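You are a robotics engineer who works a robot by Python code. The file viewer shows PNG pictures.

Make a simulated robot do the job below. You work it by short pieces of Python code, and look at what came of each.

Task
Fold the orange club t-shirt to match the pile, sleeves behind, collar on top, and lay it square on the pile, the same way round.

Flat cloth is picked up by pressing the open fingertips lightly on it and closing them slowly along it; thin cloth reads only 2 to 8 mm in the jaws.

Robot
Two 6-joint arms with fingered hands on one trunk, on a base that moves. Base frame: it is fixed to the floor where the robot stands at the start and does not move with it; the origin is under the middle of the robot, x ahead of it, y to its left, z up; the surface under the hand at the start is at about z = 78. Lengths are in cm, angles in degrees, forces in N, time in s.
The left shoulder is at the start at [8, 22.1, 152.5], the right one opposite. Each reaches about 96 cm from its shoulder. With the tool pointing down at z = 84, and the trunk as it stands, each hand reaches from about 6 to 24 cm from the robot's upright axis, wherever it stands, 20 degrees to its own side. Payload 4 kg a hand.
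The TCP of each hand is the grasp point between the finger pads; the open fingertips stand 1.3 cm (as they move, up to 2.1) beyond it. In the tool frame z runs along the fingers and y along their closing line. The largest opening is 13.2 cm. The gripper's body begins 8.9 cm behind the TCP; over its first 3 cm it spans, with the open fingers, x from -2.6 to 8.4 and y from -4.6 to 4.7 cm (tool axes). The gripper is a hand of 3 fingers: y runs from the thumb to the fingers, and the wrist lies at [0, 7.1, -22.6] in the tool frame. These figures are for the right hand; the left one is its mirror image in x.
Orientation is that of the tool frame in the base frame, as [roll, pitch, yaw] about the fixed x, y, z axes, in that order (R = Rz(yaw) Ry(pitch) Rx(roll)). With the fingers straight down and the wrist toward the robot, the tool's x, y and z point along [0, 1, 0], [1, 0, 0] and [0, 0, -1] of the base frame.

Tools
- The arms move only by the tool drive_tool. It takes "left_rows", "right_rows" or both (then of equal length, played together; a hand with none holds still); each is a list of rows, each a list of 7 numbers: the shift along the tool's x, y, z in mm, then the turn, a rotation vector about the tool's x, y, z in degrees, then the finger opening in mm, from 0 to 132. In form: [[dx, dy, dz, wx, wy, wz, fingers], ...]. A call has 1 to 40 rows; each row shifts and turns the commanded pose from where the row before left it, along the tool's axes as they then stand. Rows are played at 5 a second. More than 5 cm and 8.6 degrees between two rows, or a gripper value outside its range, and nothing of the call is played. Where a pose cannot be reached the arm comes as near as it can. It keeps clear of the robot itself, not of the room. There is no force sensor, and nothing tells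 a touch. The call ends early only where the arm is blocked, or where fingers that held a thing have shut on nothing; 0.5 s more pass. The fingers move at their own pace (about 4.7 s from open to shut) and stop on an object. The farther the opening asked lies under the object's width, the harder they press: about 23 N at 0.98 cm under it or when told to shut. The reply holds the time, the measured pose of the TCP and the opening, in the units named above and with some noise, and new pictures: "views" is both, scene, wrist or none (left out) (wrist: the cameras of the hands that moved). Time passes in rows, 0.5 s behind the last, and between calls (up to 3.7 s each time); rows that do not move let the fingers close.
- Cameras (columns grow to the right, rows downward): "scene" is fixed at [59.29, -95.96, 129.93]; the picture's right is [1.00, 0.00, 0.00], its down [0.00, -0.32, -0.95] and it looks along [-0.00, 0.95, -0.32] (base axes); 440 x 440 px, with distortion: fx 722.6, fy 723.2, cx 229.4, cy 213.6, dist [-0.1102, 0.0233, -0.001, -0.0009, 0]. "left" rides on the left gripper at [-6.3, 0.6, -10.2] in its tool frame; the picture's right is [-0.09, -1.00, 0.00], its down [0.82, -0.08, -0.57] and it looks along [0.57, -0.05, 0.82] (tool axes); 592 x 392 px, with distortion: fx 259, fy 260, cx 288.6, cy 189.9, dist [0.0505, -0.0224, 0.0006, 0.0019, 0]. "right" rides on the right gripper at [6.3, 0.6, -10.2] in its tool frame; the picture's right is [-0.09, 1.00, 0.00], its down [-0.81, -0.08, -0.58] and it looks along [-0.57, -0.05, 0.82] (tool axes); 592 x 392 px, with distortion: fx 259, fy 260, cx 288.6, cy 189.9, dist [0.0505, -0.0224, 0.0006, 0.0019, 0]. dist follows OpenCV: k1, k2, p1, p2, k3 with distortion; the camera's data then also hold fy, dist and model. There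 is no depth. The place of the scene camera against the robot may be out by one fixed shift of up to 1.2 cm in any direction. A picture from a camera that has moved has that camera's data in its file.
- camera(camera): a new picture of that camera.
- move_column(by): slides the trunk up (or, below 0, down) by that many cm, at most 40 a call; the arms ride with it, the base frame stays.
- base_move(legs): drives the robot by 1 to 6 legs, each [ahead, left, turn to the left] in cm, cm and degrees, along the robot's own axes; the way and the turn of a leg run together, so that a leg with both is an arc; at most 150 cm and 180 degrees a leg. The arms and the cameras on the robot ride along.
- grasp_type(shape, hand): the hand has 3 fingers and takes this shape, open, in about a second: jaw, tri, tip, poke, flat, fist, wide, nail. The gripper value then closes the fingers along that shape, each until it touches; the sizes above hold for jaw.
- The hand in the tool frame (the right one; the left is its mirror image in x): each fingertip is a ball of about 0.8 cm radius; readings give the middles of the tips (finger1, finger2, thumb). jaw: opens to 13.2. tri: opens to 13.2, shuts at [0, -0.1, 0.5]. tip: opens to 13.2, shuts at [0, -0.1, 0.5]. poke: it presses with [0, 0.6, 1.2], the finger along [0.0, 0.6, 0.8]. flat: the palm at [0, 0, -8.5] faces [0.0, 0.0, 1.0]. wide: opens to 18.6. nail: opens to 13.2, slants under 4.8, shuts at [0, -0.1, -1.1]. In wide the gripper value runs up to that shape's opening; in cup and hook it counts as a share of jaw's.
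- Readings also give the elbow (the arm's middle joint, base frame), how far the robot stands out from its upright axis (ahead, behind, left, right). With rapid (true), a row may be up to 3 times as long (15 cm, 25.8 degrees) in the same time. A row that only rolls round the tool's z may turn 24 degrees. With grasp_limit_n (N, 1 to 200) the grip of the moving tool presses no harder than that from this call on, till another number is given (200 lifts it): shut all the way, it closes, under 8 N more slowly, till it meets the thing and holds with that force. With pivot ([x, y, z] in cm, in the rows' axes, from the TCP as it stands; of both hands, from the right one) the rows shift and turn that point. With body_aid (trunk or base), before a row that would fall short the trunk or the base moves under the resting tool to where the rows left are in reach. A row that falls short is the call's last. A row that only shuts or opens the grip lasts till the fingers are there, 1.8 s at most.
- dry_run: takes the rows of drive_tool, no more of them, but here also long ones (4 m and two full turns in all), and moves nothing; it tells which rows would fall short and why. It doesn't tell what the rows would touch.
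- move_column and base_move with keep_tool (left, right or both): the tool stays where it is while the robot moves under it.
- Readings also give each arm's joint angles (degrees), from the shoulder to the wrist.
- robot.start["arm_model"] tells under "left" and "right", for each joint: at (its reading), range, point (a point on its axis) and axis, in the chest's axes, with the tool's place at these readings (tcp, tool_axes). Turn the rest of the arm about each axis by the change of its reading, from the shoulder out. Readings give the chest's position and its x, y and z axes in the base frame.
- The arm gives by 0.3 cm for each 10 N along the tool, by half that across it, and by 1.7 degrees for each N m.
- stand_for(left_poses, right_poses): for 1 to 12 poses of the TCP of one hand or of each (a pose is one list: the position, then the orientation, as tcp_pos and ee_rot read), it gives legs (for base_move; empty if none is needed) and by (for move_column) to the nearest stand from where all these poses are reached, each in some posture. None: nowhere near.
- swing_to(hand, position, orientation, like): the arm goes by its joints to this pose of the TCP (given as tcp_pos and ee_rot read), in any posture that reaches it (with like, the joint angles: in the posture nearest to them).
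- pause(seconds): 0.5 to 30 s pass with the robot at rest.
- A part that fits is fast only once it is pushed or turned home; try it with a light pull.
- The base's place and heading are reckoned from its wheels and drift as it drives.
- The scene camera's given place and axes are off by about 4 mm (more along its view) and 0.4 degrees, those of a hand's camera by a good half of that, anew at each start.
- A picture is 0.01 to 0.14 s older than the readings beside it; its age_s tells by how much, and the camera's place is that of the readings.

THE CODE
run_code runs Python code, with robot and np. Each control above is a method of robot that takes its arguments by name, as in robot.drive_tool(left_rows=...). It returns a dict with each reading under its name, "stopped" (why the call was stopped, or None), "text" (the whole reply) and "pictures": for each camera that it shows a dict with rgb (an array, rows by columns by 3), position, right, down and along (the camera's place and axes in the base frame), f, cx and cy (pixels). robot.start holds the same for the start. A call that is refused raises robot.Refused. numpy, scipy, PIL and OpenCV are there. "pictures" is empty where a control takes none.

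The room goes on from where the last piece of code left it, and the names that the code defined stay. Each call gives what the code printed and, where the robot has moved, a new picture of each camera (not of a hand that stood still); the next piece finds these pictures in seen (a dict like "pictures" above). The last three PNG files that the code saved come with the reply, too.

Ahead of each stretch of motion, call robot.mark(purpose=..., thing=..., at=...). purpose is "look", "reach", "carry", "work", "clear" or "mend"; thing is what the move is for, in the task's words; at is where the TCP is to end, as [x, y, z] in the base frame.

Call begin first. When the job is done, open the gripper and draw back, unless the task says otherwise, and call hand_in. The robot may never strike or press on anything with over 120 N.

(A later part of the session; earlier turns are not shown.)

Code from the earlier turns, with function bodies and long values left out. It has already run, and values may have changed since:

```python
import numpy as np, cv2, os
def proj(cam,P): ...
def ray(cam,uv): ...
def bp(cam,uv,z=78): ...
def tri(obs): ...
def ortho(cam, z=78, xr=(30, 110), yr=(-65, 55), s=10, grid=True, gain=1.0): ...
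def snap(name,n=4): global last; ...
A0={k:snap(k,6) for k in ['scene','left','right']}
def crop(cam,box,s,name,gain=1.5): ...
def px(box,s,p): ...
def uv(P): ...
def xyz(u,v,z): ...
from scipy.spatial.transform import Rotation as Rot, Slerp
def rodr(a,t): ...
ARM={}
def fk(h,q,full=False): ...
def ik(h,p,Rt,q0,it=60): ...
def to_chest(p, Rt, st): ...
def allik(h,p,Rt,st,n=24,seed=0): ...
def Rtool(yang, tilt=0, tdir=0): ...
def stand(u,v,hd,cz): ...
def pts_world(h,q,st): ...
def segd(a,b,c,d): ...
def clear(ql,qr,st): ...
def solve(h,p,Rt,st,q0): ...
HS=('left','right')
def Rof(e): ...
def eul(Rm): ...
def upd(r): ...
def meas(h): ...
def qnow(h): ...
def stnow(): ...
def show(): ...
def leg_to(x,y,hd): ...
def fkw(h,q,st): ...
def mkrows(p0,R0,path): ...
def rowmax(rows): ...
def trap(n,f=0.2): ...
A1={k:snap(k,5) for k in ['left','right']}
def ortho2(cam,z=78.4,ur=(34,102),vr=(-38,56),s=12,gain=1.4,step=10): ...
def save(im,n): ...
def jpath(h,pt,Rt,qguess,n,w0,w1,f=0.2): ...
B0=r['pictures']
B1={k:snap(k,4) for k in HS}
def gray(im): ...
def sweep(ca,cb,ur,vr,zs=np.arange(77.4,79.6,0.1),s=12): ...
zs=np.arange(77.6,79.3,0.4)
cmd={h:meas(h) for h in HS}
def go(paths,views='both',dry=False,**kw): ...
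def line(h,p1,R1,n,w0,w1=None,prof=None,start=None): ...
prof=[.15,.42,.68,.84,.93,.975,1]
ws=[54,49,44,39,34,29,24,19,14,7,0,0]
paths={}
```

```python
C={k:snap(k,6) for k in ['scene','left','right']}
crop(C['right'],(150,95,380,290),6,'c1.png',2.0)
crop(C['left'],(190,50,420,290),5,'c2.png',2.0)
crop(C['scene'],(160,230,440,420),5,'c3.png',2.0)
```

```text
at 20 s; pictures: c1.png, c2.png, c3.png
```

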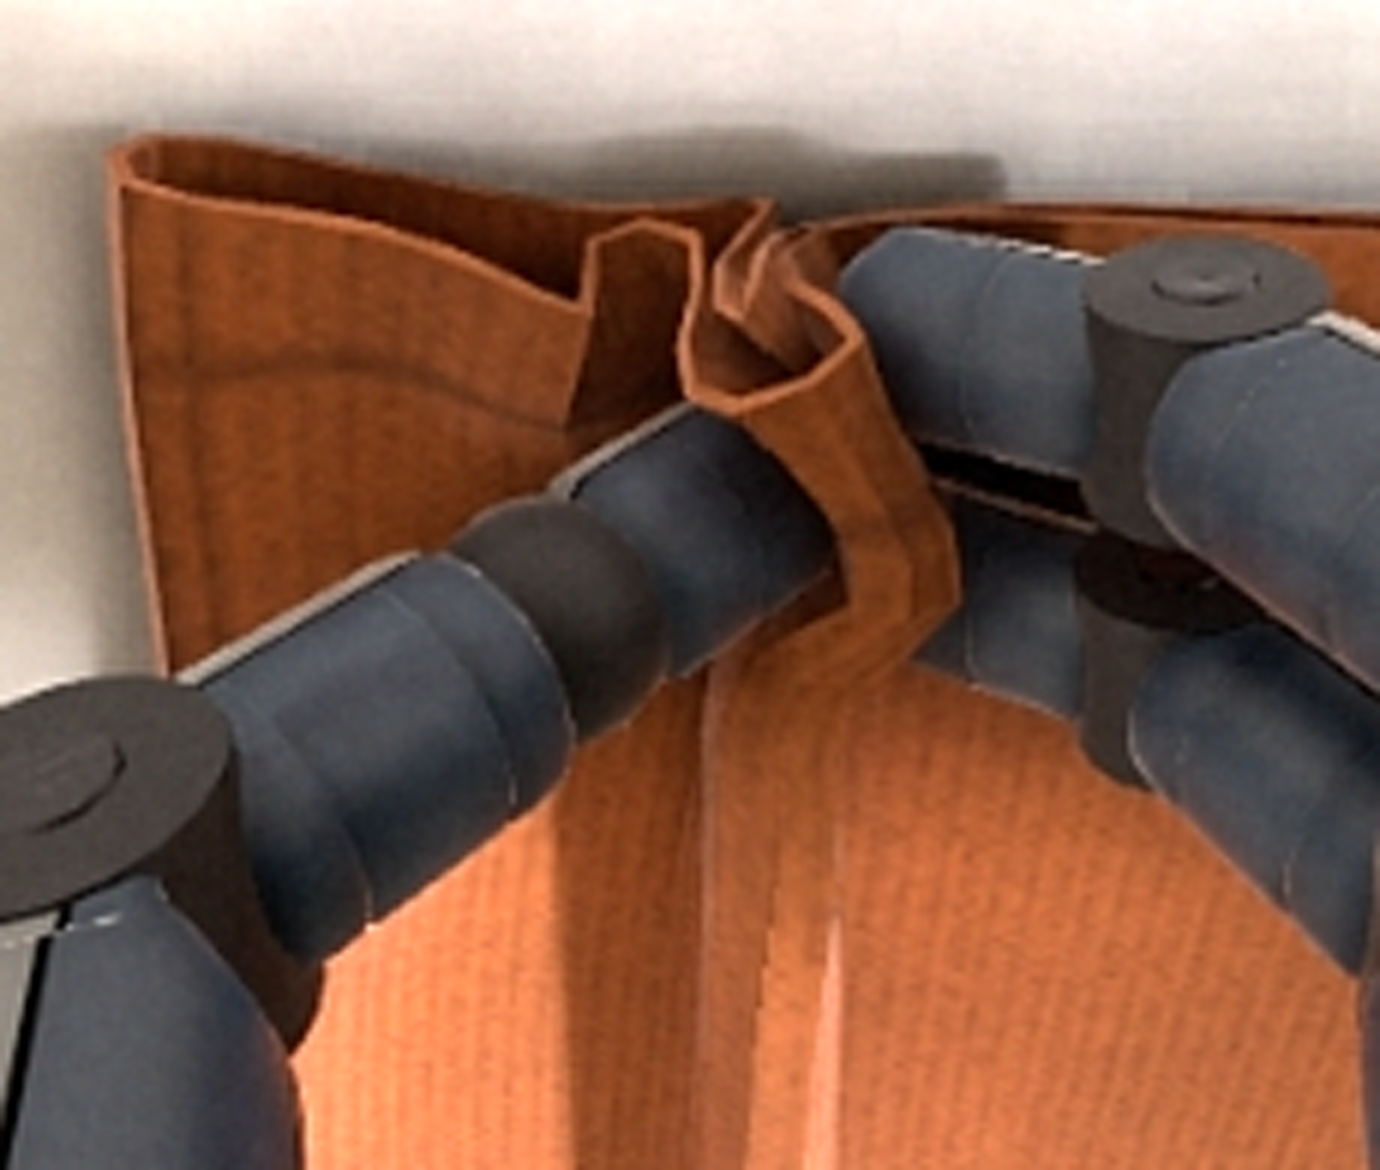

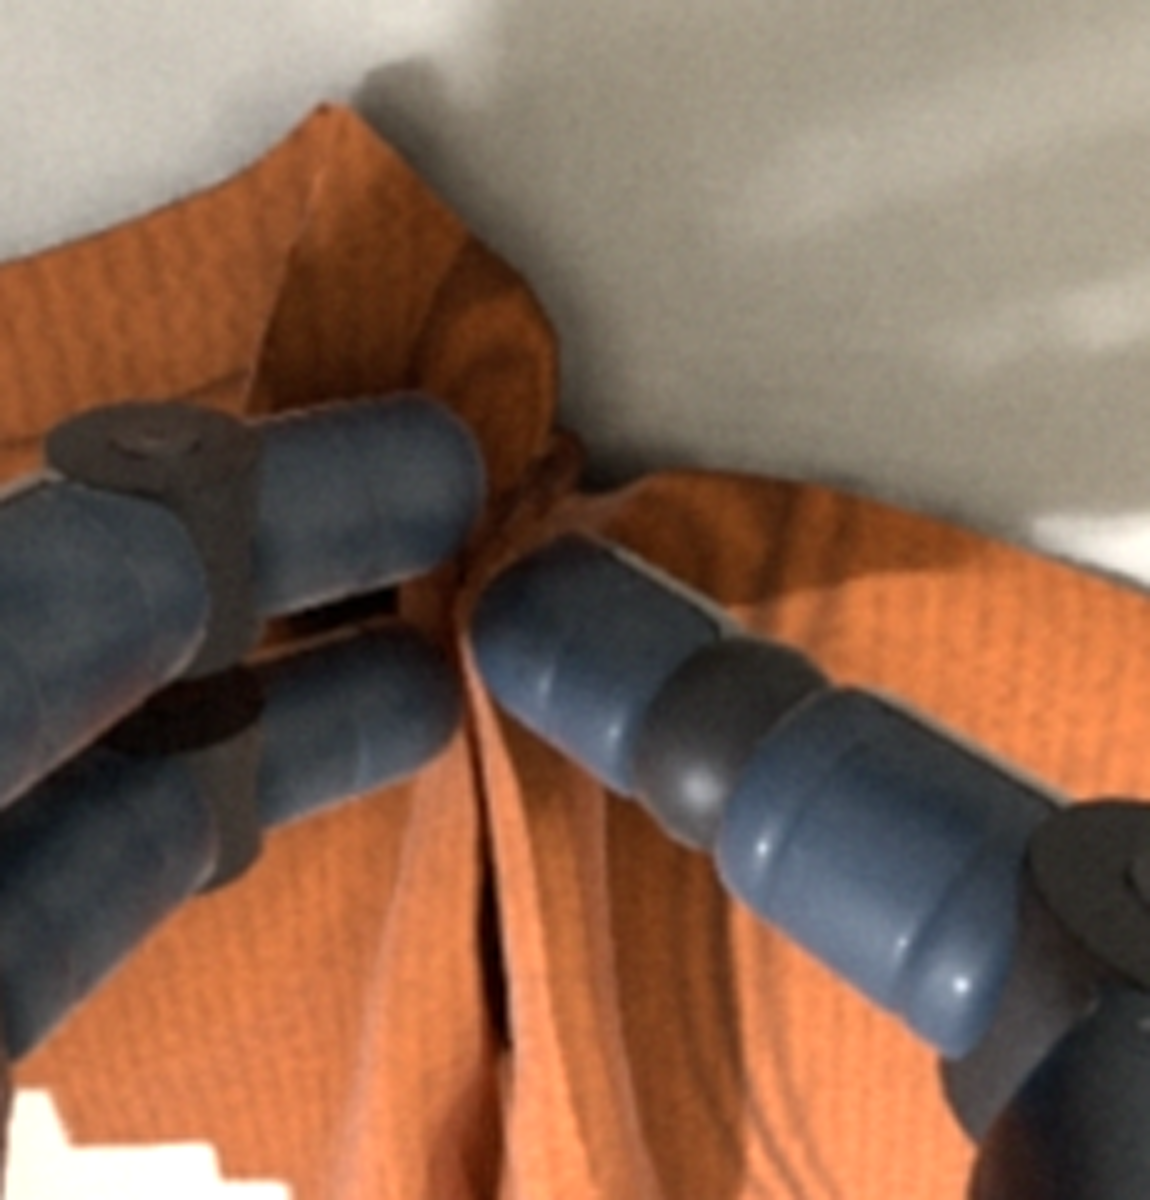

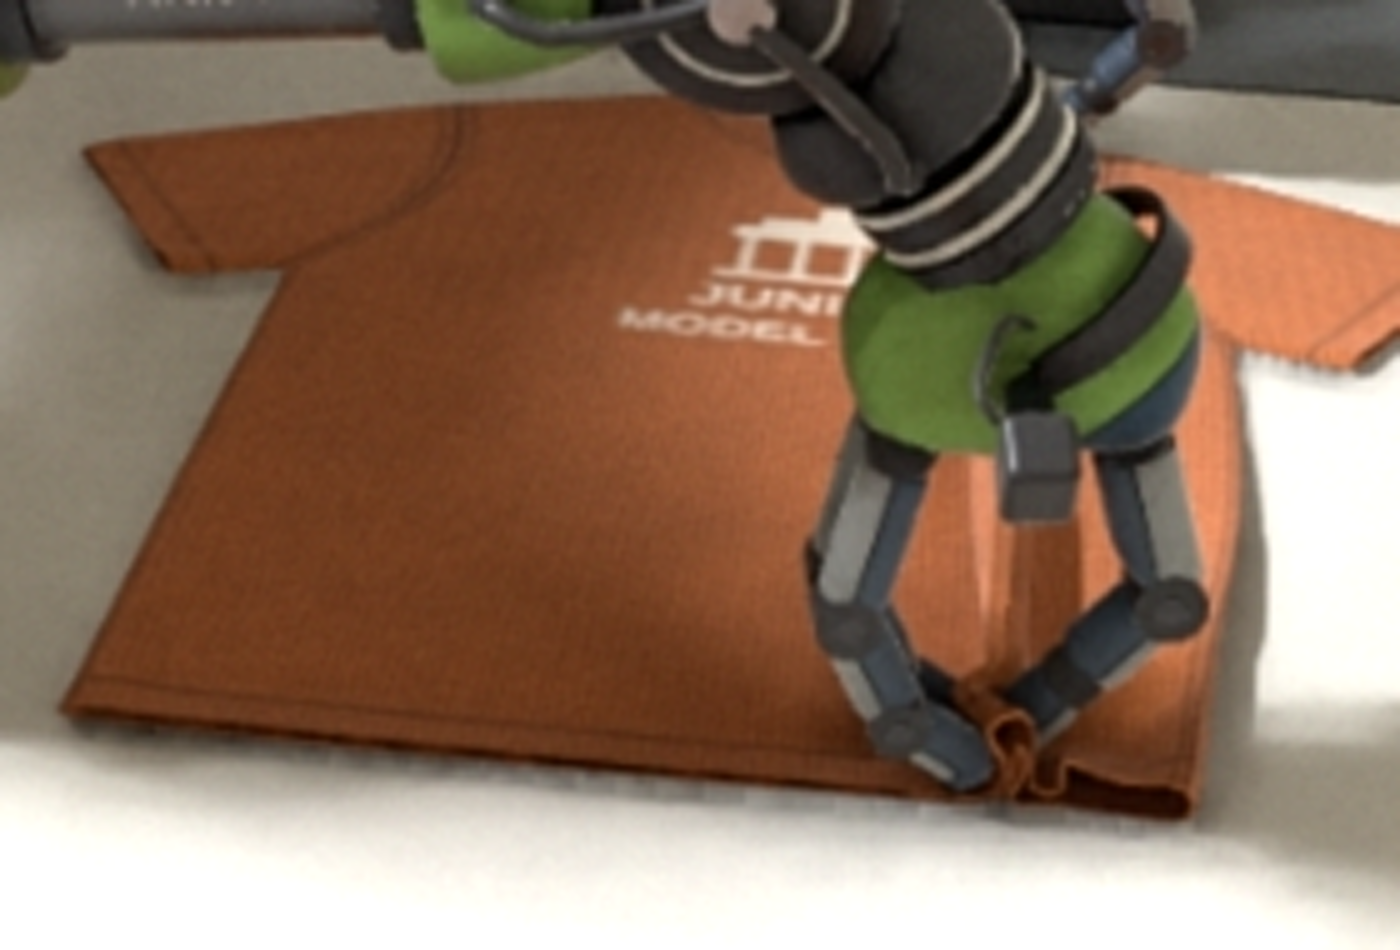

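```python
def check(paths):
    st=stnow(); q={h:qnow(h) for h in HS}; worst={h:0 for h in HS}; cl=99; marg={h:999 for h in HS}; dq={h:0 for h in HS}
    n=len(next(iter(paths.values())))
    for i in range(n):
        for h in paths:
            q1,e=solve(h,paths[h][i][0],paths[h][i][1],st,q[h]); worst[h]=max(worst[h],e); dq[h]=max(dq[h],np.abs(q1-q[h]).max()); q[h]=q1
            marg[h]=min(marg[h],(q1-ARM[h]['rng'][:,0]).min(),(ARM[h]['rng'][:,1]-q1).min())
        cl=min(cl,clear(q['left'],q['right'],st))
    print('ikerr',{h:round(float(worst[h]),2) for h in paths},'margin',{h:round(float(marg[h]),1) for h in paths},'maxdq',{h:round(float(dq[h]),1) for h in paths},'clear',round(cl,1),'qend',{h:q[h].round(0).tolist() for h in paths})
robot.mark(purpose='work',thing='orange club t-shirt',at=xyz(84,45.5,121).tolist())
prof=[.04,.14,.3,.5,.72,.9,1]
paths={'left':line('left',xyz(78.6,45.5,91),Rtool(170,6,0),7,0,prof=prof),'right':line('right',xyz(78.6,3.0,91),Rtool(-168,6,0),7,0,prof=prof)}
check(paths)
r=go(paths)
```

```text
ikerr {'left': 0.02, 'right': 0.02} margin {'left': 3.2, 'right': 4.0} maxdq {'left': 3.7, 'right': 3.8} clear 33.2 qend {'left': [0.0, 39.0, 75.0, 8.0, -69.0, 169.0], 'right': [1.0, 38.0, 77.0, 8.0, -70.0, 168.0]}
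rows 7 {'left': (25.7, 1.3), 'right': (25.7, 1.3)}
t 22.0 stopped None base [7.15, 22.42, -11.7] chest [7.6, 22.52, 129.0]
left uvz [78.57 45.49 90.96] rot [-174.2, 1.0, -112.2] w 0.9 tips [[-1.18, 0.78, 0.43], [1.18, 0.78, 0.32], [-0.02, -0.72, 0.14]] q [  0.1  38.8  75.9   7.4 -69.2 169.2]
right uvz [78.56  2.98 90.97] rot [-174.2, -0.9, -90.7] w 1.18 tips [[1.19, 0.8, 0.22], [-1.27, 0.63, 0.34], [0.1, -0.67, -0.02]] q [  1.   37.9  77.4   8.5 -70.  168.1]
left meas-cmd [-0.03 -0.01 -0.04] [0.  0.1 0.1]
right meas-cmd [-0.04 -0.02 -0.03] [ 0.3  0.1 -0.2]
at 22 s; pictures: scene, right, left
```

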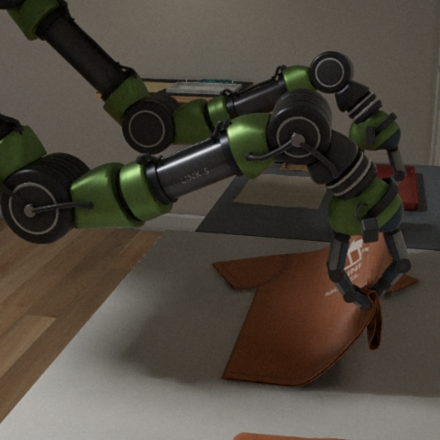

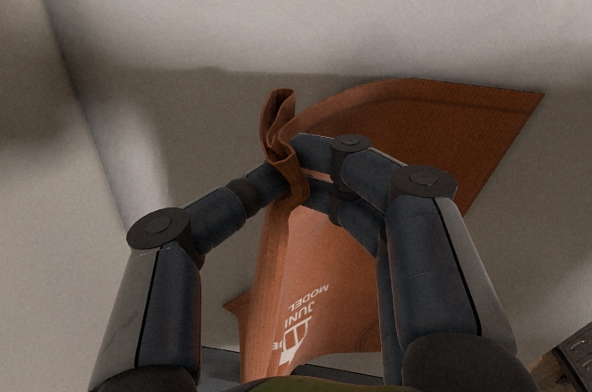

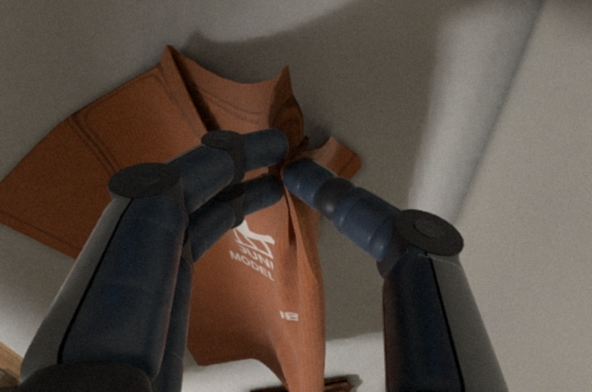

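```python
robot.mark(purpose='work',thing='orange club t-shirt',at=xyz(87,45.5,118).tolist())
paths={'left':line('left',xyz(87,45.5,118),Rtool(170,28,0),14,0),'right':line('right',xyz(87,3.0,118),Rtool(-168,28,0),14,0)}
check(paths)
r=go(paths)
```

```text
ikerr {'left': 0.01, 'right': 0.01} margin {'left': 2.8, 'right': 3.7} maxdq {'left': 2.3, 'right': 2.3} clear 33.2 qend {'left': [0.0, 58.0, 78.0, 8.0, -69.0, 169.0], 'right': [1.0, 57.0, 80.0, 8.0, -70.0, 168.0]}
rows 14 {'left': (28.8, 2.2), 'right': (28.8, 2.2)}
t 25.6 stopped None base [7.15, 22.42, -11.7] chest [7.66, 22.51, 129.0]
left uvz [ 87.    45.46 117.95] rot [-152.3, 4.8, -111.2] w 0.9 tips [[-1.18, 0.78, 0.43], [1.18, 0.78, 0.32], [0.01, -0.68, -0.09]] q [  0.1  58.   79.1   7.6 -69.5 169.2]
right uvz [ 86.98   2.88 117.94] rot [-152.5, -5.2, -91.9] w 0.9 tips [[1.16, 0.77, 0.28], [-1.27, 0.63, 0.34], [0.02, -0.64, 0.13]] q [  1.   57.4  80.6   8.4 -70.6 168.3]
left meas-cmd [-0.   -0.04 -0.05] [ 0.1 -0.1  0. ]
right meas-cmd [-0.02 -0.12 -0.06] [ 0.4 -0.  -0.1]
at 26 s; pictures: scene, right, left
```

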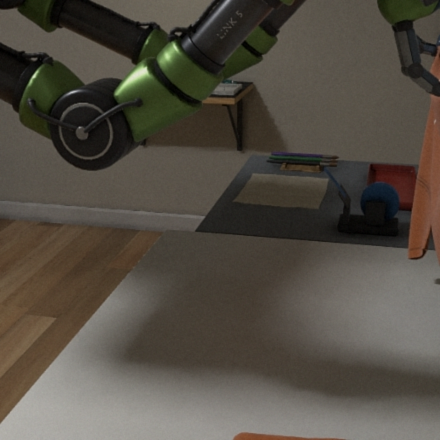

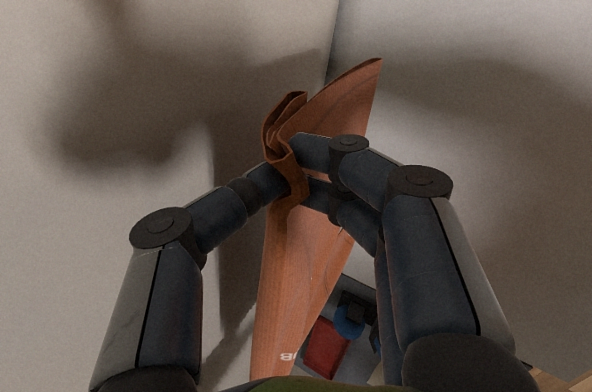

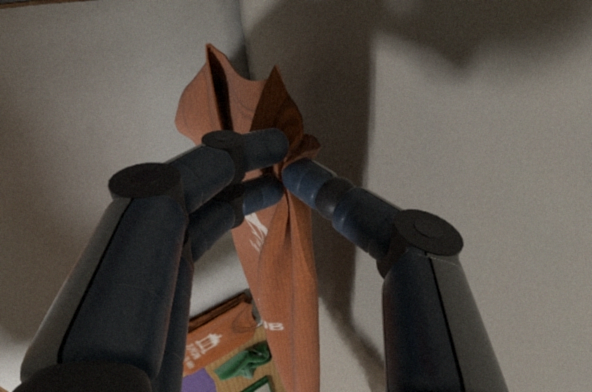

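```python
robot.mark(purpose='work',thing='orange club t-shirt',at=xyz(47,45.5,81.7).tolist())
paths={'left':line('left',xyz(47,45.5,81.7),Rtool(170,33,0),26,0,prof=trap(26,.18)),'right':line('right',xyz(47,3.0,81.7),Rtool(-169,33,0),26,0,prof=trap(26,.18))}
check(paths)
go(paths,dry=True)
```

```text
ikerr {'left': 0.02, 'right': 0.01} margin {'left': 2.6, 'right': 3.3} maxdq {'left': 4.8, 'right': 4.8} clear 32.4 qend {'left': [3.0, -30.0, 130.0, 20.0, -29.0, 153.0], 'right': [0.0, -31.0, 131.0, 14.0, -28.0, 159.0]}
rows 26 {'left': (25.3, 0.2), 'right': (25.3, 0.2)}
every row is in reach
left fingertips at the last pose, as now bent (base frame): [[55.7, 35.7, 81.1], [54.8, 33.5, 80.9], [56.2, 34.1, 82.1]]
right fingertips at the last pose, as now bent (base frame): [[46.0, -8.4, 81.1], [46.2, -6.0, 80.9], [47.2, -7.1, 82.0]]
at 27 s; pictures: scene
```

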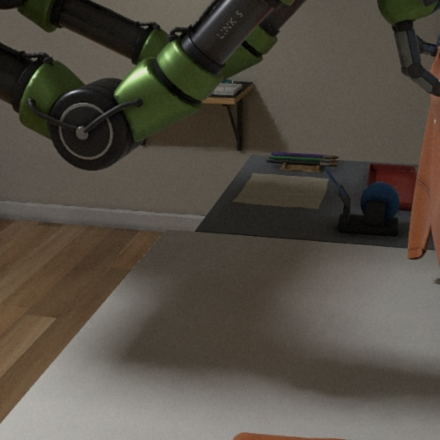

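```python
r=go(paths)
```

```text
rows 26 {'left': (25.3, 0.2), 'right': (25.3, 0.2)}
t 33.1 stopped None base [7.15, 22.42, -11.7] chest [7.17, 22.61, 129.0]
left uvz [46.93 45.51 81.73] rot [-147.5, 5.7, -110.9] w 0.78 tips [[-1.18, 0.78, 0.43], [1.23, 0.84, 0.34], [0.03, -0.73, 0.13]] q [  1.9 -29.8 130.   18.6 -29.2 154.9]
right uvz [47.01  3.01 81.74] rot [-147.5, -5.7, -93.0] w 0.9 tips [[1.16, 0.77, 0.28], [-1.27, 0.63, 0.34], [0.02, -0.64, 0.13]] q [  0.9 -30.6 130.5  15.7 -28.3 157.7]
left meas-cmd [-0.07  0.01  0.03] [ 0.3 -0.  -0.1]
right meas-cmd [0.01 0.01 0.04] [0.3 0.  0.1]
at 33 s; pictures: scene, right, left
```

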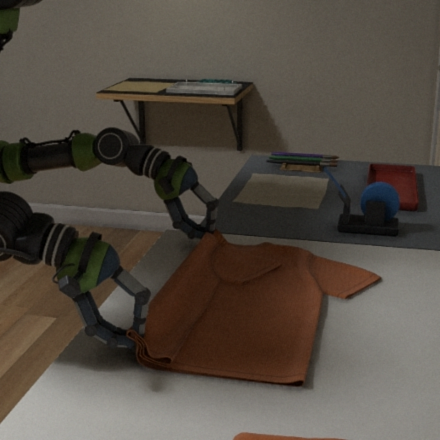

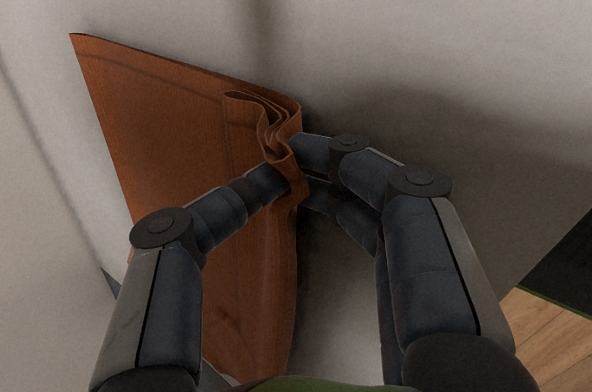

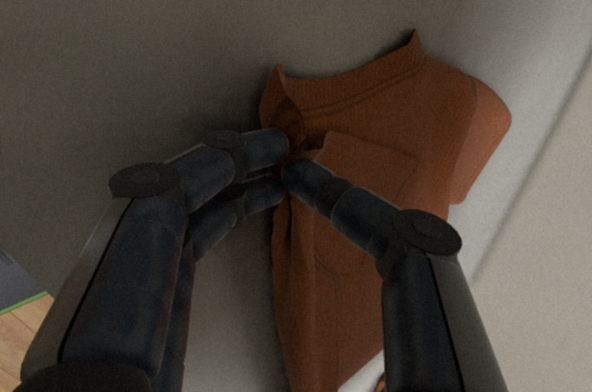

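```python
C={k:snap(k,6) for k in ['scene','left','right']}
def scene_fix(c):
    c=dict(c); c['position']=c['position']+xyz(0.95,0.15,0); return c
crop(C['scene'],(110,210,400,400),5,'c1.png',2.0)
save(np.hstack([ortho2(scene_fix(C['scene']),78.6,(38,92),(-4,56),12,2.0,5),ortho2(C['left'],78.6,(38,92),(-4,56),12,2.0,5)]),'c2.png')
crop(C['left'],(230,10,530,392),3.5,'c3.png',2.4)
```

```text
at 33 s; pictures: c1.png, c2.png, c3.png
```

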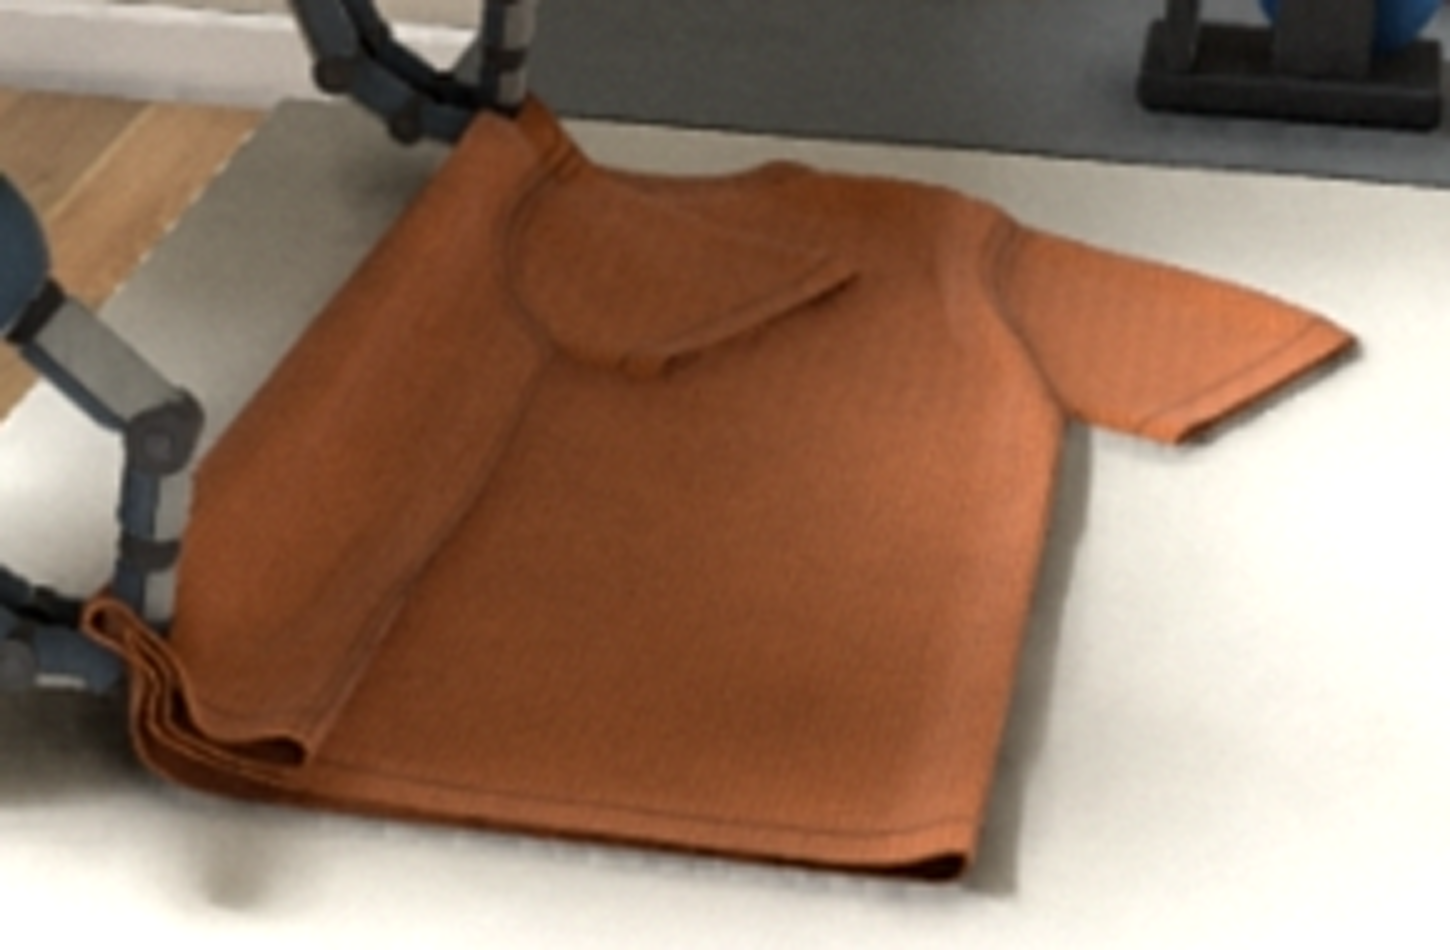

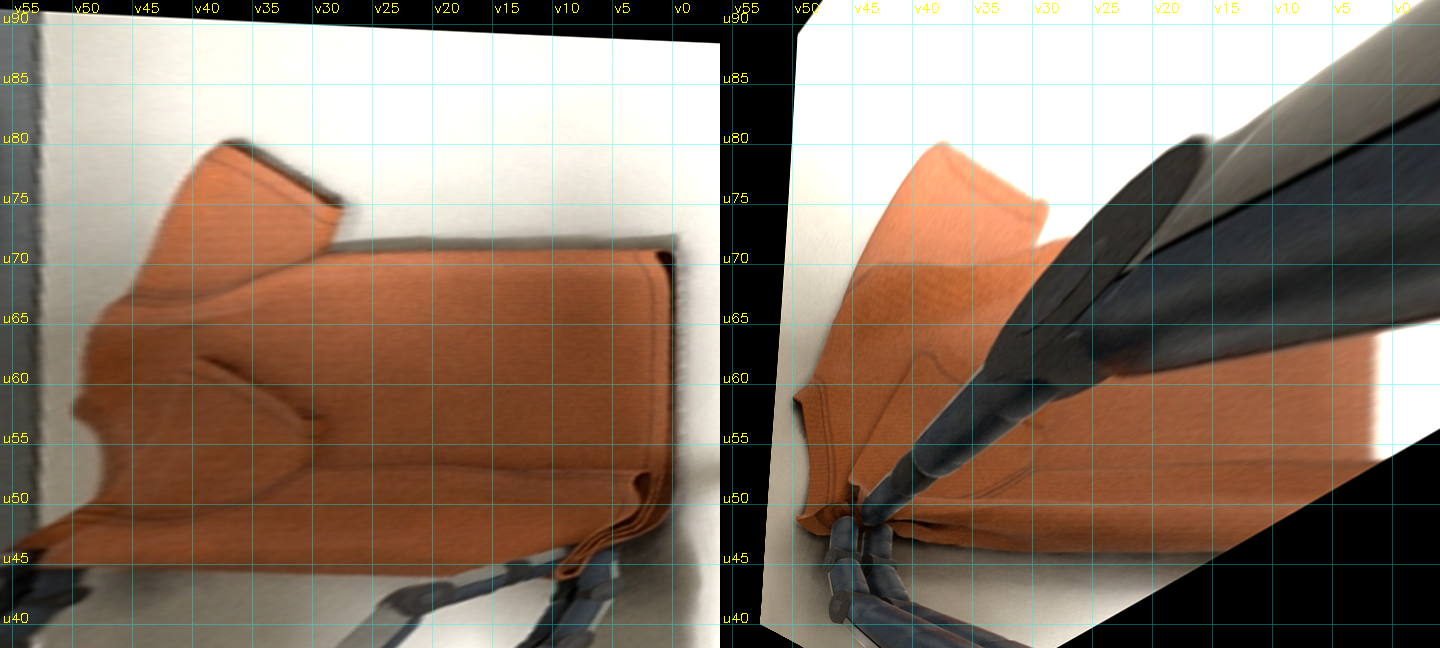

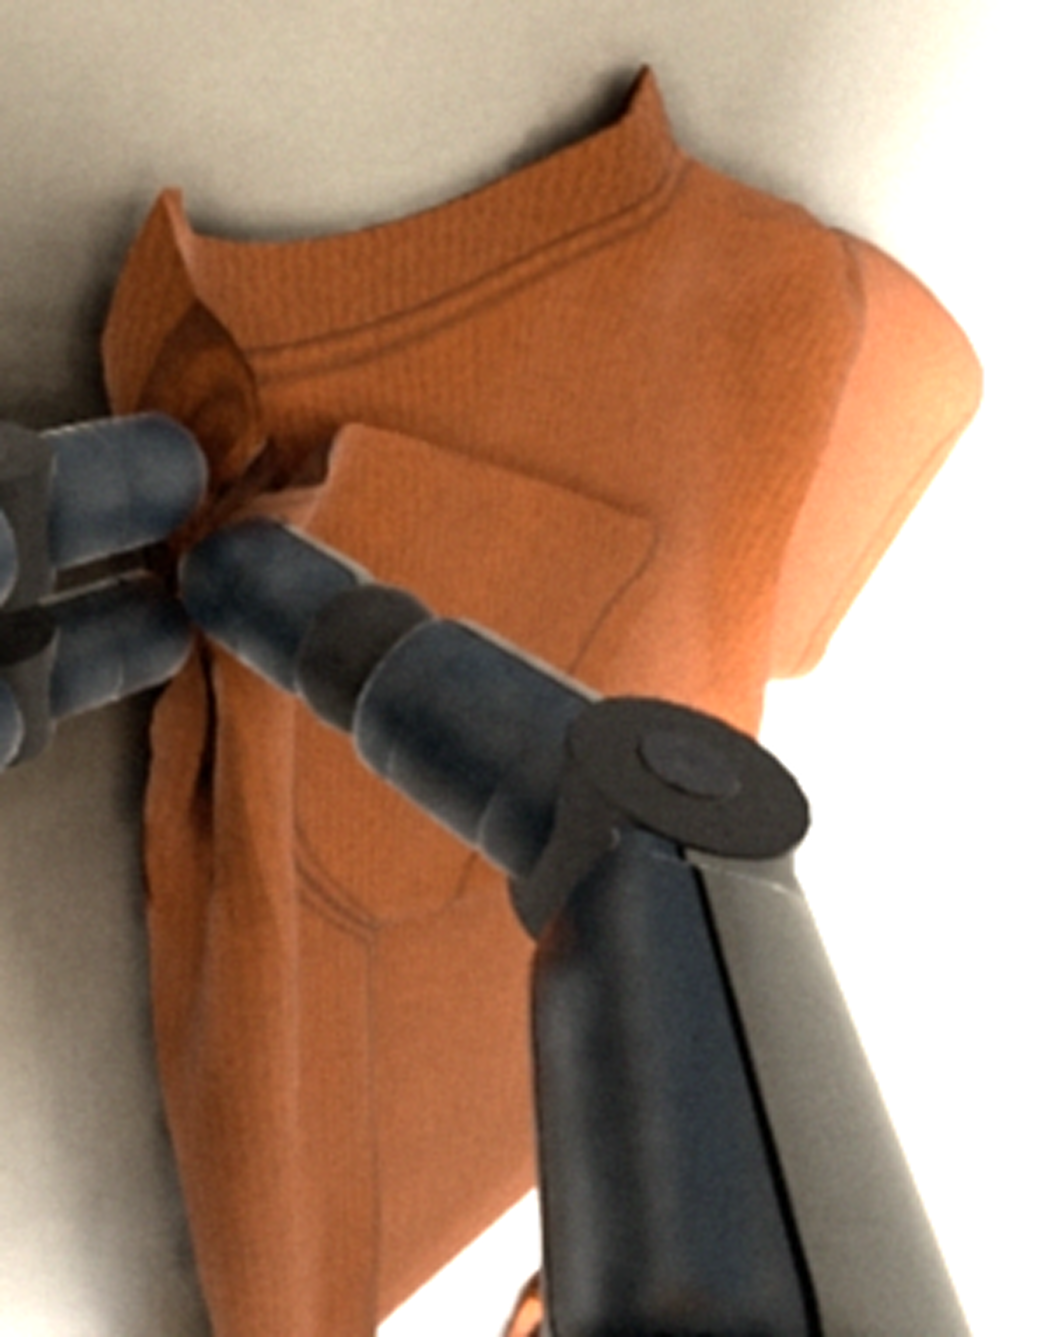

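```python
from scipy.interpolate import PchipInterpolator
def spline(h,keys,start=None,w0=0):
    # keys: list of (row index, (u,v,z), (a,tilt,tdir) or R, w)
    p0,R0=start if start is not None else cmd[h]
    ts=[0]+[k[0] for k in keys]; ps=[uv(p0)]+[np.array(k[1],float) for k in keys]
    Rs=[R0]+[k[2] if isinstance(k[2],np.ndarray) else Rtool(*k[2]) for k in keys]; ws=[w0]+[k[3] for k in keys]
    # pad for soft start and end
    tp=[-1]+ts+[ts[-1]+1]
    f=PchipInterpolator(tp,np.array([ps[0]]+ps+[ps[-1]]))
    sl=Slerp(ts,Rot.from_matrix(np.array(Rs)))
    return [(xyz(*f(t)),sl(t).as_matrix(),float(np.interp(t,ts,ws))) for t in range(1,ts[-1]+1)]
pa={};pb={}
for h,v,a in (('left',45.5,170),('right',3.0,-169)):
    pa[h]=spline(h,[(3,(45.3,v,80.9),(a,33,0),0),(4,(45.3,v,80.9),(a,33,0),12),(8,(45.1,v,81.0),(a,33,0),32),(12,(41.5,v,83.5),(a,33,0),38)])
check(pa)
robot.mark(purpose='clear',thing='orange club t-shirt',at=xyz(41.5,45.5,83.5).tolist())
r=go(pa)
```

```text
ikerr {'left': 0.02, 'right': 0.01} margin {'left': 9.5, 'right': 9.0} maxdq {'left': 2.4, 'right': 2.4} clear 31.7 qend {'left': [4.0, -40.0, 138.0, 24.0, -27.0, 149.0], 'right': [-0.0, -41.0, 138.0, 15.0, -25.0, 159.0]}
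rows 12 {'left': (15.0, 0.0), 'right': (15.0, 0.0)}
t 37.2 stopped None base [7.15, 22.42, -11.7] chest [7.09, 22.62, 129.0]
left uvz [41.45 45.55 83.57] rot [-147.4, 5.7, -110.9] w 3.75 tips [[-1.19, 2.69, 0.52], [1.2, 2.66, 0.49], [-0.06, -2.78, 0.44]] q [  3.2 -39.3 137.5  22.4 -27.7 150.8]
right uvz [41.45  3.06 83.54] rot [-147.4, -5.7, -93.1] w 3.56 tips [[1.26, 2.64, 0.73], [-1.17, 2.69, 0.59], [0.0, -2.78, 0.42]] q [  0.8 -40.4 137.9  16.7 -25.9 156.6]
left meas-cmd [-0.05  0.05  0.07] [ 0.3 -0.1 -0.1]
right meas-cmd [-0.05  0.06  0.04] [ 0.3 -0.1  0. ]
at 37 s; pictures: scene, right, left
```

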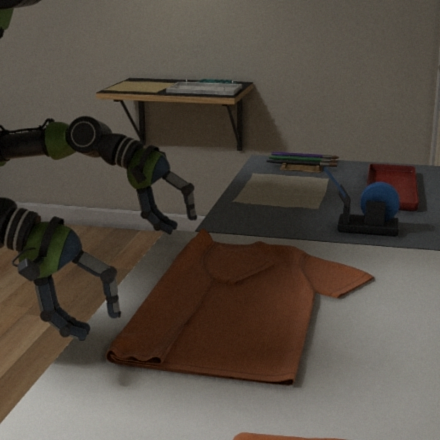

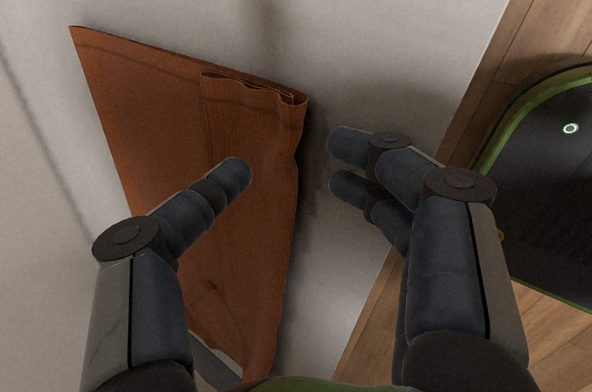

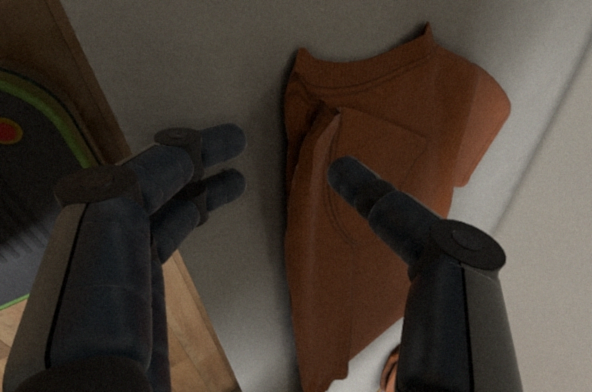

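```python
C={k:snap(k,6) for k in ['scene','left','right']}
crop(C['scene'],(95,215,385,400),5,'c1.png',2.0)
save(np.hstack([ortho2(C['left'],78.8,(38,82),(24,54),22,2.2,5),ortho2(C['right'],78.8,(38,82),(-4,26),22,2.0,5)]),'c2.png')
crop(C['left'],(270,10,530,260),5,'c3.png',2.6)
```

```text
at 37 s; pictures: c1.png, c2.png, c3.png
```

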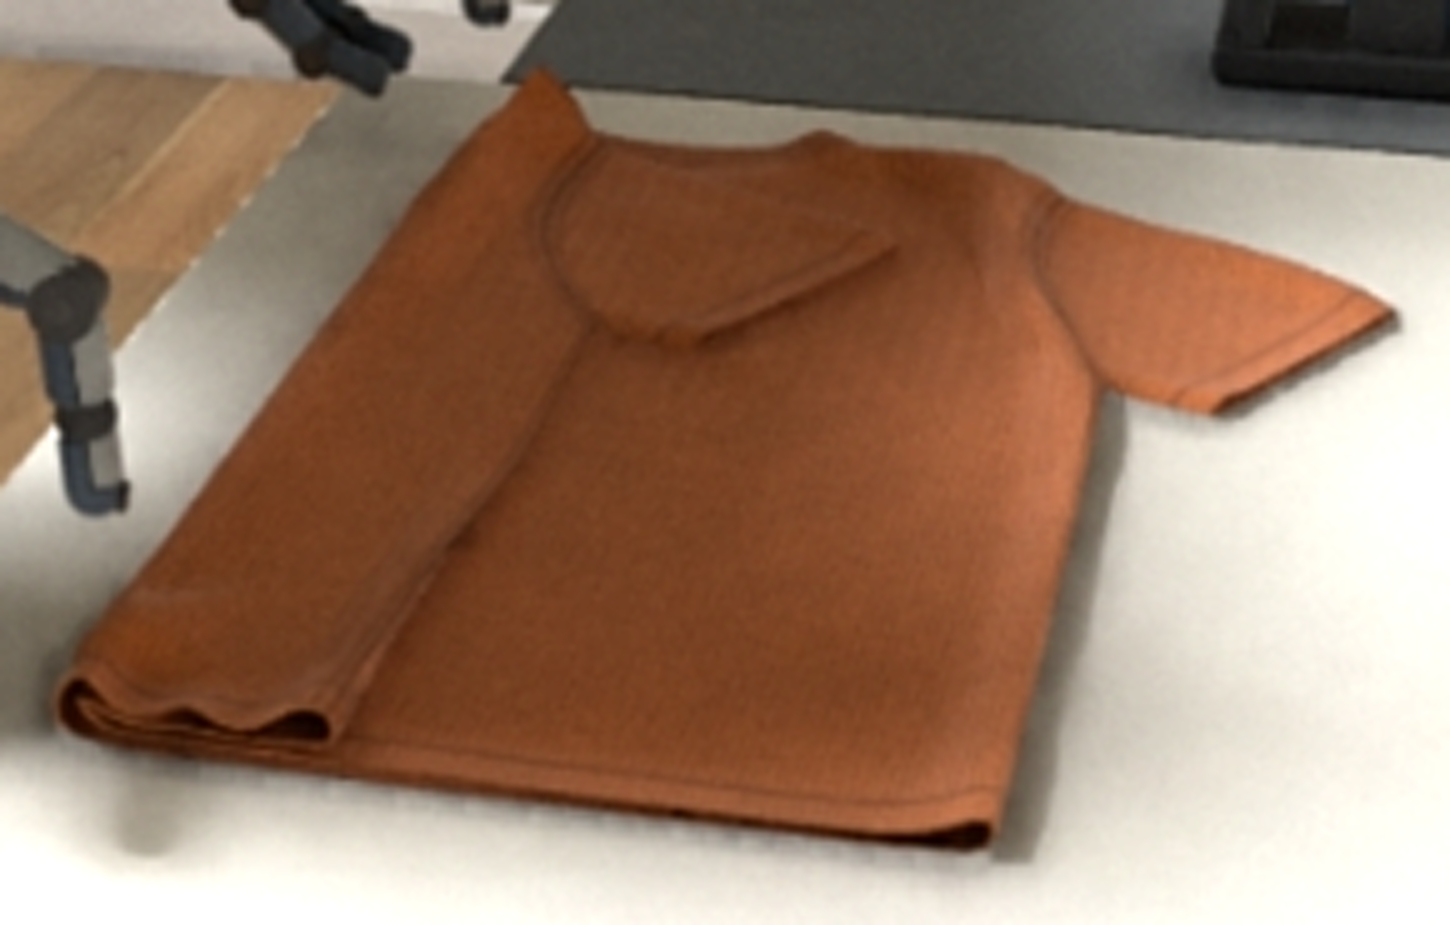

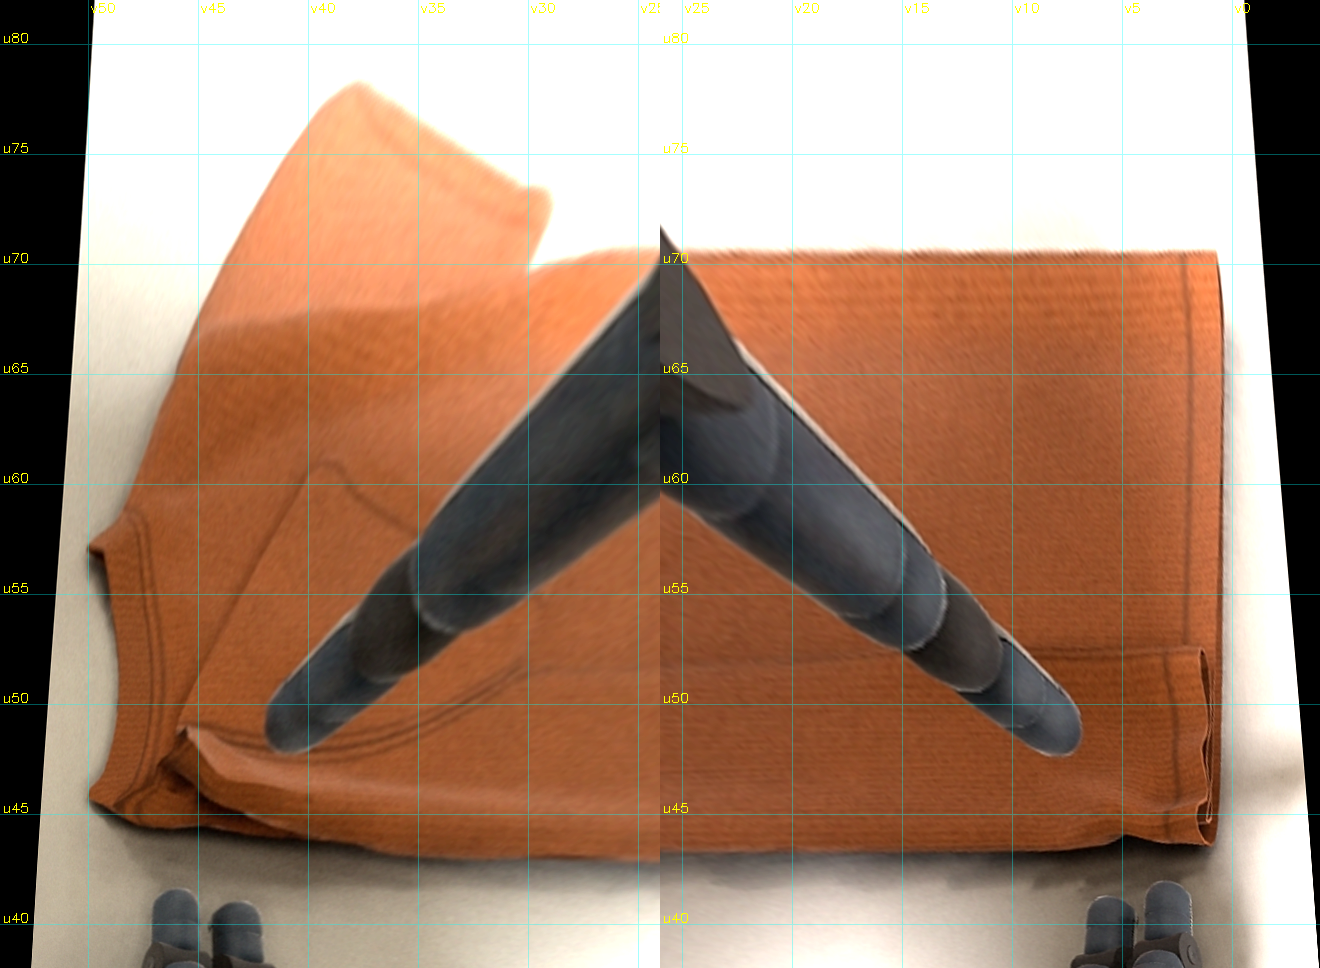

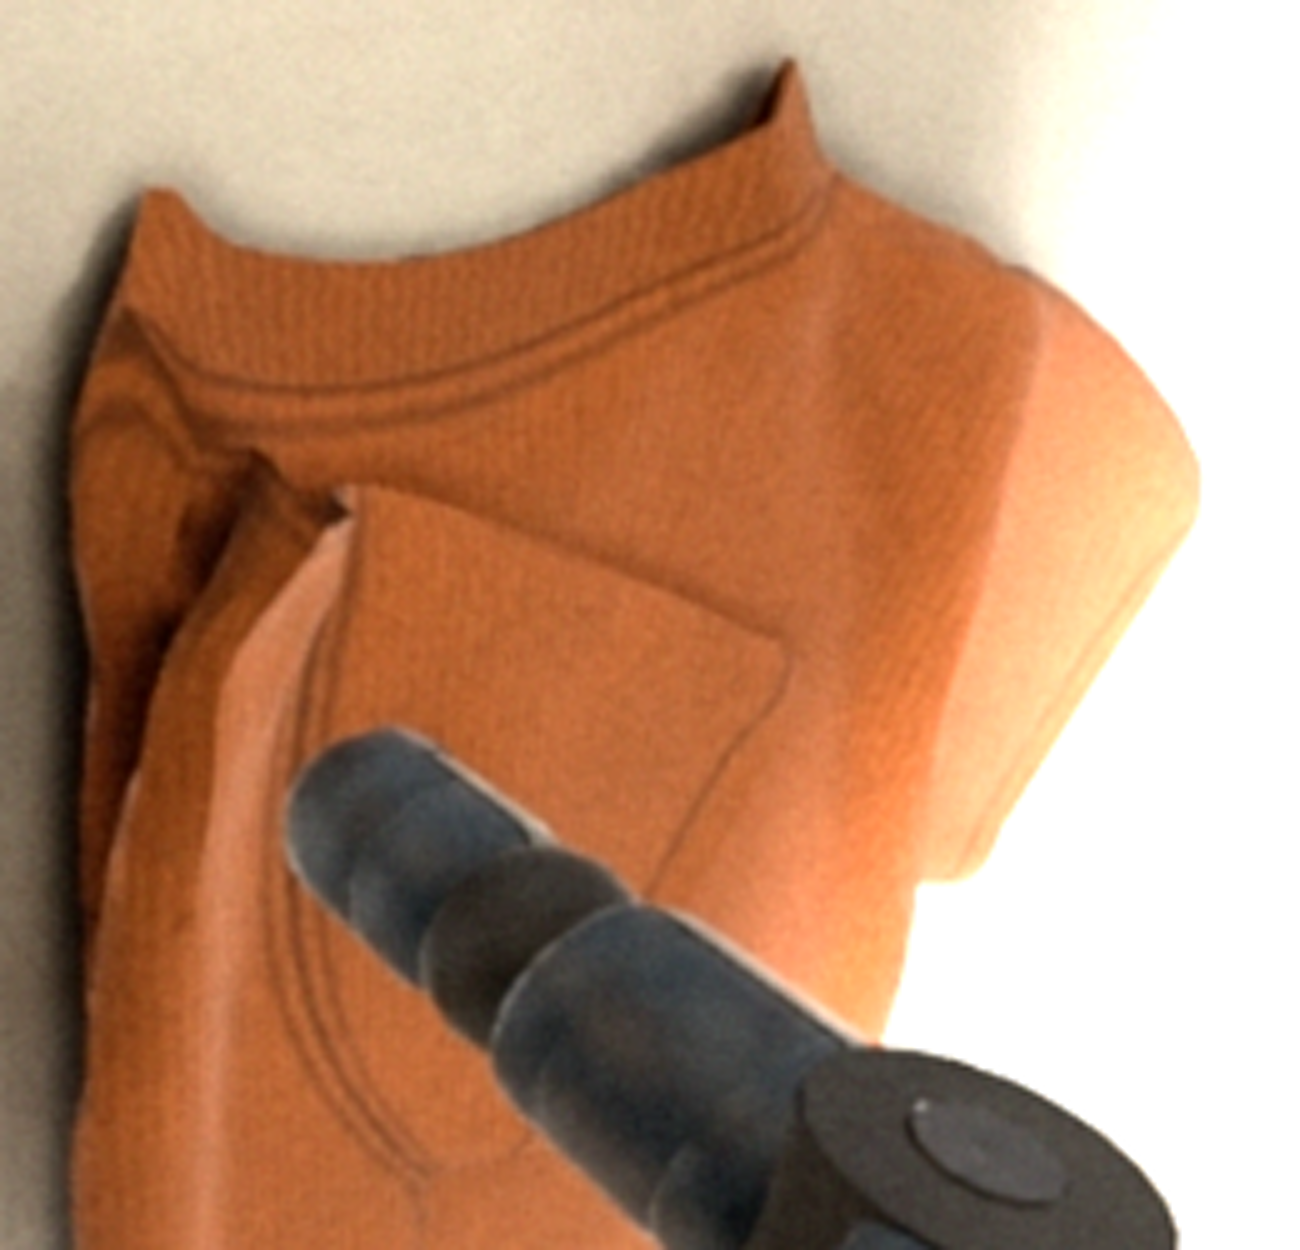

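```python
def Rt2(a,tilt=0,lean=0):
    # heading a of the closing line; tilt about the ridge (fingers point away from tool y for tilt>0); lean about the closing line
    return Rtool(a,tilt,a-180)@rodr([0,1,0],np.radians(lean))
st=stnow()
Sx=scene_fix(C['scene'])
print('hem corner',tri([(Sx,px((95,215),5,(993,797))),(C['right'],(69,26))]))
print(uv(tri([(Sx,px((95,215),5,(993,797))),(C['right'],(69,26))])[0]))
print('sleeve tip',uv(tri([(Sx,px((95,215),5,(1393,312))),(C['left'],px((270,10),5,(1198,490)))])[0]))
print('collar tip',uv(tri([(Sx,px((95,215),5,(822,130))),(C['left'],px((270,10),5,(790,60)))])[0]))
print('bunch',uv(tri([(Sx,px((95,215),5,(540,68))),(C['left'],px((270,10),5,(255,452)))])[0]))
print('sleeve1 tip',uv(tri([(Sx,px((95,215),5,(893,243))),(C['left'],px((270,10),5,(790,650)))])[0]))
print('flap corner',uv(tri([(Sx,px((95,215),5,(330,712))),(C['right'],(201,73))])[0]))
print('fold corner',uv(tri([(Sx,px((95,215),5,(57,705))),(C['right'],(308,98))])[0]))
for pos in ((76,37,79.4),(62,37,92),(48,37,82.5)):
  for tilt in ((0,) if pos[0]>70 else (15,35)):
    for lean in (-20,0,20,30):
        ok=[]
        for a in range(150,215,5):
            q,e=solve('left',xyz(*pos),Rt2(a,tilt,lean),st,[0,0,100,20,-40,150])
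            if e<.05: ok.append(a)
        print(pos,tilt,lean,uv(Rt2(180,tilt,lean)[:,2]).round(2),ok)
```

```text
hem corner (array([ 68.23, -14.2 ,  79.36]), [array([-0.9,  2.3]), array([-2.9,  2. ])])
[69.69  0.78 79.36]
sleeve tip [78.96 38.21 78.24]
collar tip [56.41 49.97 78.96]
bunch [45.37 47.71 81.23]
sleeve1 tip [60.86 39.6  78.68]
flap corner [51.53  1.13 79.65]
fold corner [43.6   0.98 78.92]
(76, 37, 79.4) 0 -20 [-0.    0.34 -0.94] [150, 155, 160]
(76, 37, 79.4) 0 0 [ 0.  0. -1.] [150, 155, 160, 165]
(76, 37, 79.4) 0 20 [ 0.   -0.34 -0.94] [150, 155, 160, 165, 170]
(76, 37, 79.4) 0 30 [ 0.   -0.5  -0.87] [150, 155, 160, 165, 170]
(62, 37, 92) 15 -20 [ 0.24  0.34 -0.91] [150, 155, 160]
(62, 37, 92) 15 0 [ 0.26 -0.   -0.97] [150, 155, 160]
(62, 37, 92) 15 20 [ 0.24 -0.34 -0.91] [150, 155, 160]
(62, 37, 92) 15 30 [ 0.22 -0.5  -0.84] [150, 155, 160]
(62, 37, 92) 35 -20 [ 0.54  0.34 -0.77] [150, 155]
(62, 37, 92) 35 0 [ 0.57 -0.   -0.82] [150, 155, 160, 165]
(62, 37, 92) 35 20 [ 0.54 -0.34 -0.77] [150, 155, 160, 165, 170, 175]
(62, 37, 92) 35 30 [ 0.5  -0.5  -0.71] [150, 155, 160, 165, 170, 175, 180]
(48, 37, 82.5) 15 -20 [ 0.24  0.34 -0.91] [150]
(48, 37, 82.5) 15 0 [ 0.26 -0.   -0.97] [150, 155, 160]
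(48, 37, 82.5) 15 20 [ 0.24 -0.34 -0.91] [150, 155, 160, 165, 170]
(48, 37, 82.5) 15 30 [ 0.22 -0.5  -0.84] [150, 155, 160, 165, 170, 175]
(48, 37, 82.5) 35 -20 [ 0.54  0.34 -0.77] []
(48, 37, 82.5) 35 0 [ 0.57 -0.   -0.82] [150, 155, 160, 165]
(48, 37, 82.5) 35 20 [ 0.54 -0.34 -0.77] [150, 155, 160, 165, 170, 175, 180]
(48, 37, 82.5) 35 30 [ 0.5  -0.5  -0.71] [150, 155, 160, 165, 170, 175, 180, 185, 190]
at 37 s; pictures: none, as the robot has not moved
```

```python
pa={'left':spline('left',[(4,(44,45,88.5),(169,28,0),40),(12,(66,40.5,89),(165,8,0),40),(18,(75.6,38,83.5),(163,0,0),40)],w0=38),
    'right':spline('right',[(4,(43.5,3,87.5),(-169,28,0),40),(12,(60,3,88),(-169,8,0),40),(18,(67.8,3,83.5),(-169,0,0),40)],w0=38)}
check(pa)
robot.mark(purpose='reach',thing='orange club t-shirt',at=xyz(75.6,38,79.3).tolist())
r=go(pa)
C={k:snap(k,3) for k in HS}
save(np.hstack([ortho2(C['left'],78.5,(52,84),(24,54),22,1.8,5),ortho2(C['right'],78.9,(46,78),(-4,26),22,1.8,5)]),'c2.png')
```

```text
ikerr {'left': 0.0, 'right': 0.02} margin {'left': 2.4, 'right': 1.7} maxdq {'left': 7.2, 'right': 6.0} clear 26.9 qend {'left': [-6.0, 36.0, 69.0, 8.0, -66.0, 168.0], 'right': [0.0, 22.0, 92.0, 7.0, -75.0, 170.0]}
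rows 18 {'left': (34.8, 2.5), 'right': (25.3, 2.5)}
t 41.4 stopped None base [7.15, 22.42, -11.7] chest [7.52, 22.51, 129.0]
left uvz [75.63 37.99 83.46] rot [-179.9, 0.2, -119.5] w 3.91 tips [[-1.19, 2.83, 0.47], [1.22, 2.85, 0.51], [0.07, -2.91, 0.38]] q [ -6.4  35.7  69.8   7.9 -65.9 167.8]
right uvz [67.79  2.93 83.48] rot [179.9, 0.4, -91.7] w 3.75 tips [[1.2, 2.71, 0.64], [-1.17, 2.69, 0.59], [-0.1, -2.87, 0.4]] q [  0.9  21.9  92.5   7.5 -75.  169.9]
left meas-cmd [ 0.03 -0.01 -0.04] [ 0.1 -0.2 -0.1]
right meas-cmd [-0.01 -0.07 -0.02] [ 0.4  0.1 -0.3]
at 41 s; pictures: scene, right, left, c2.png
```

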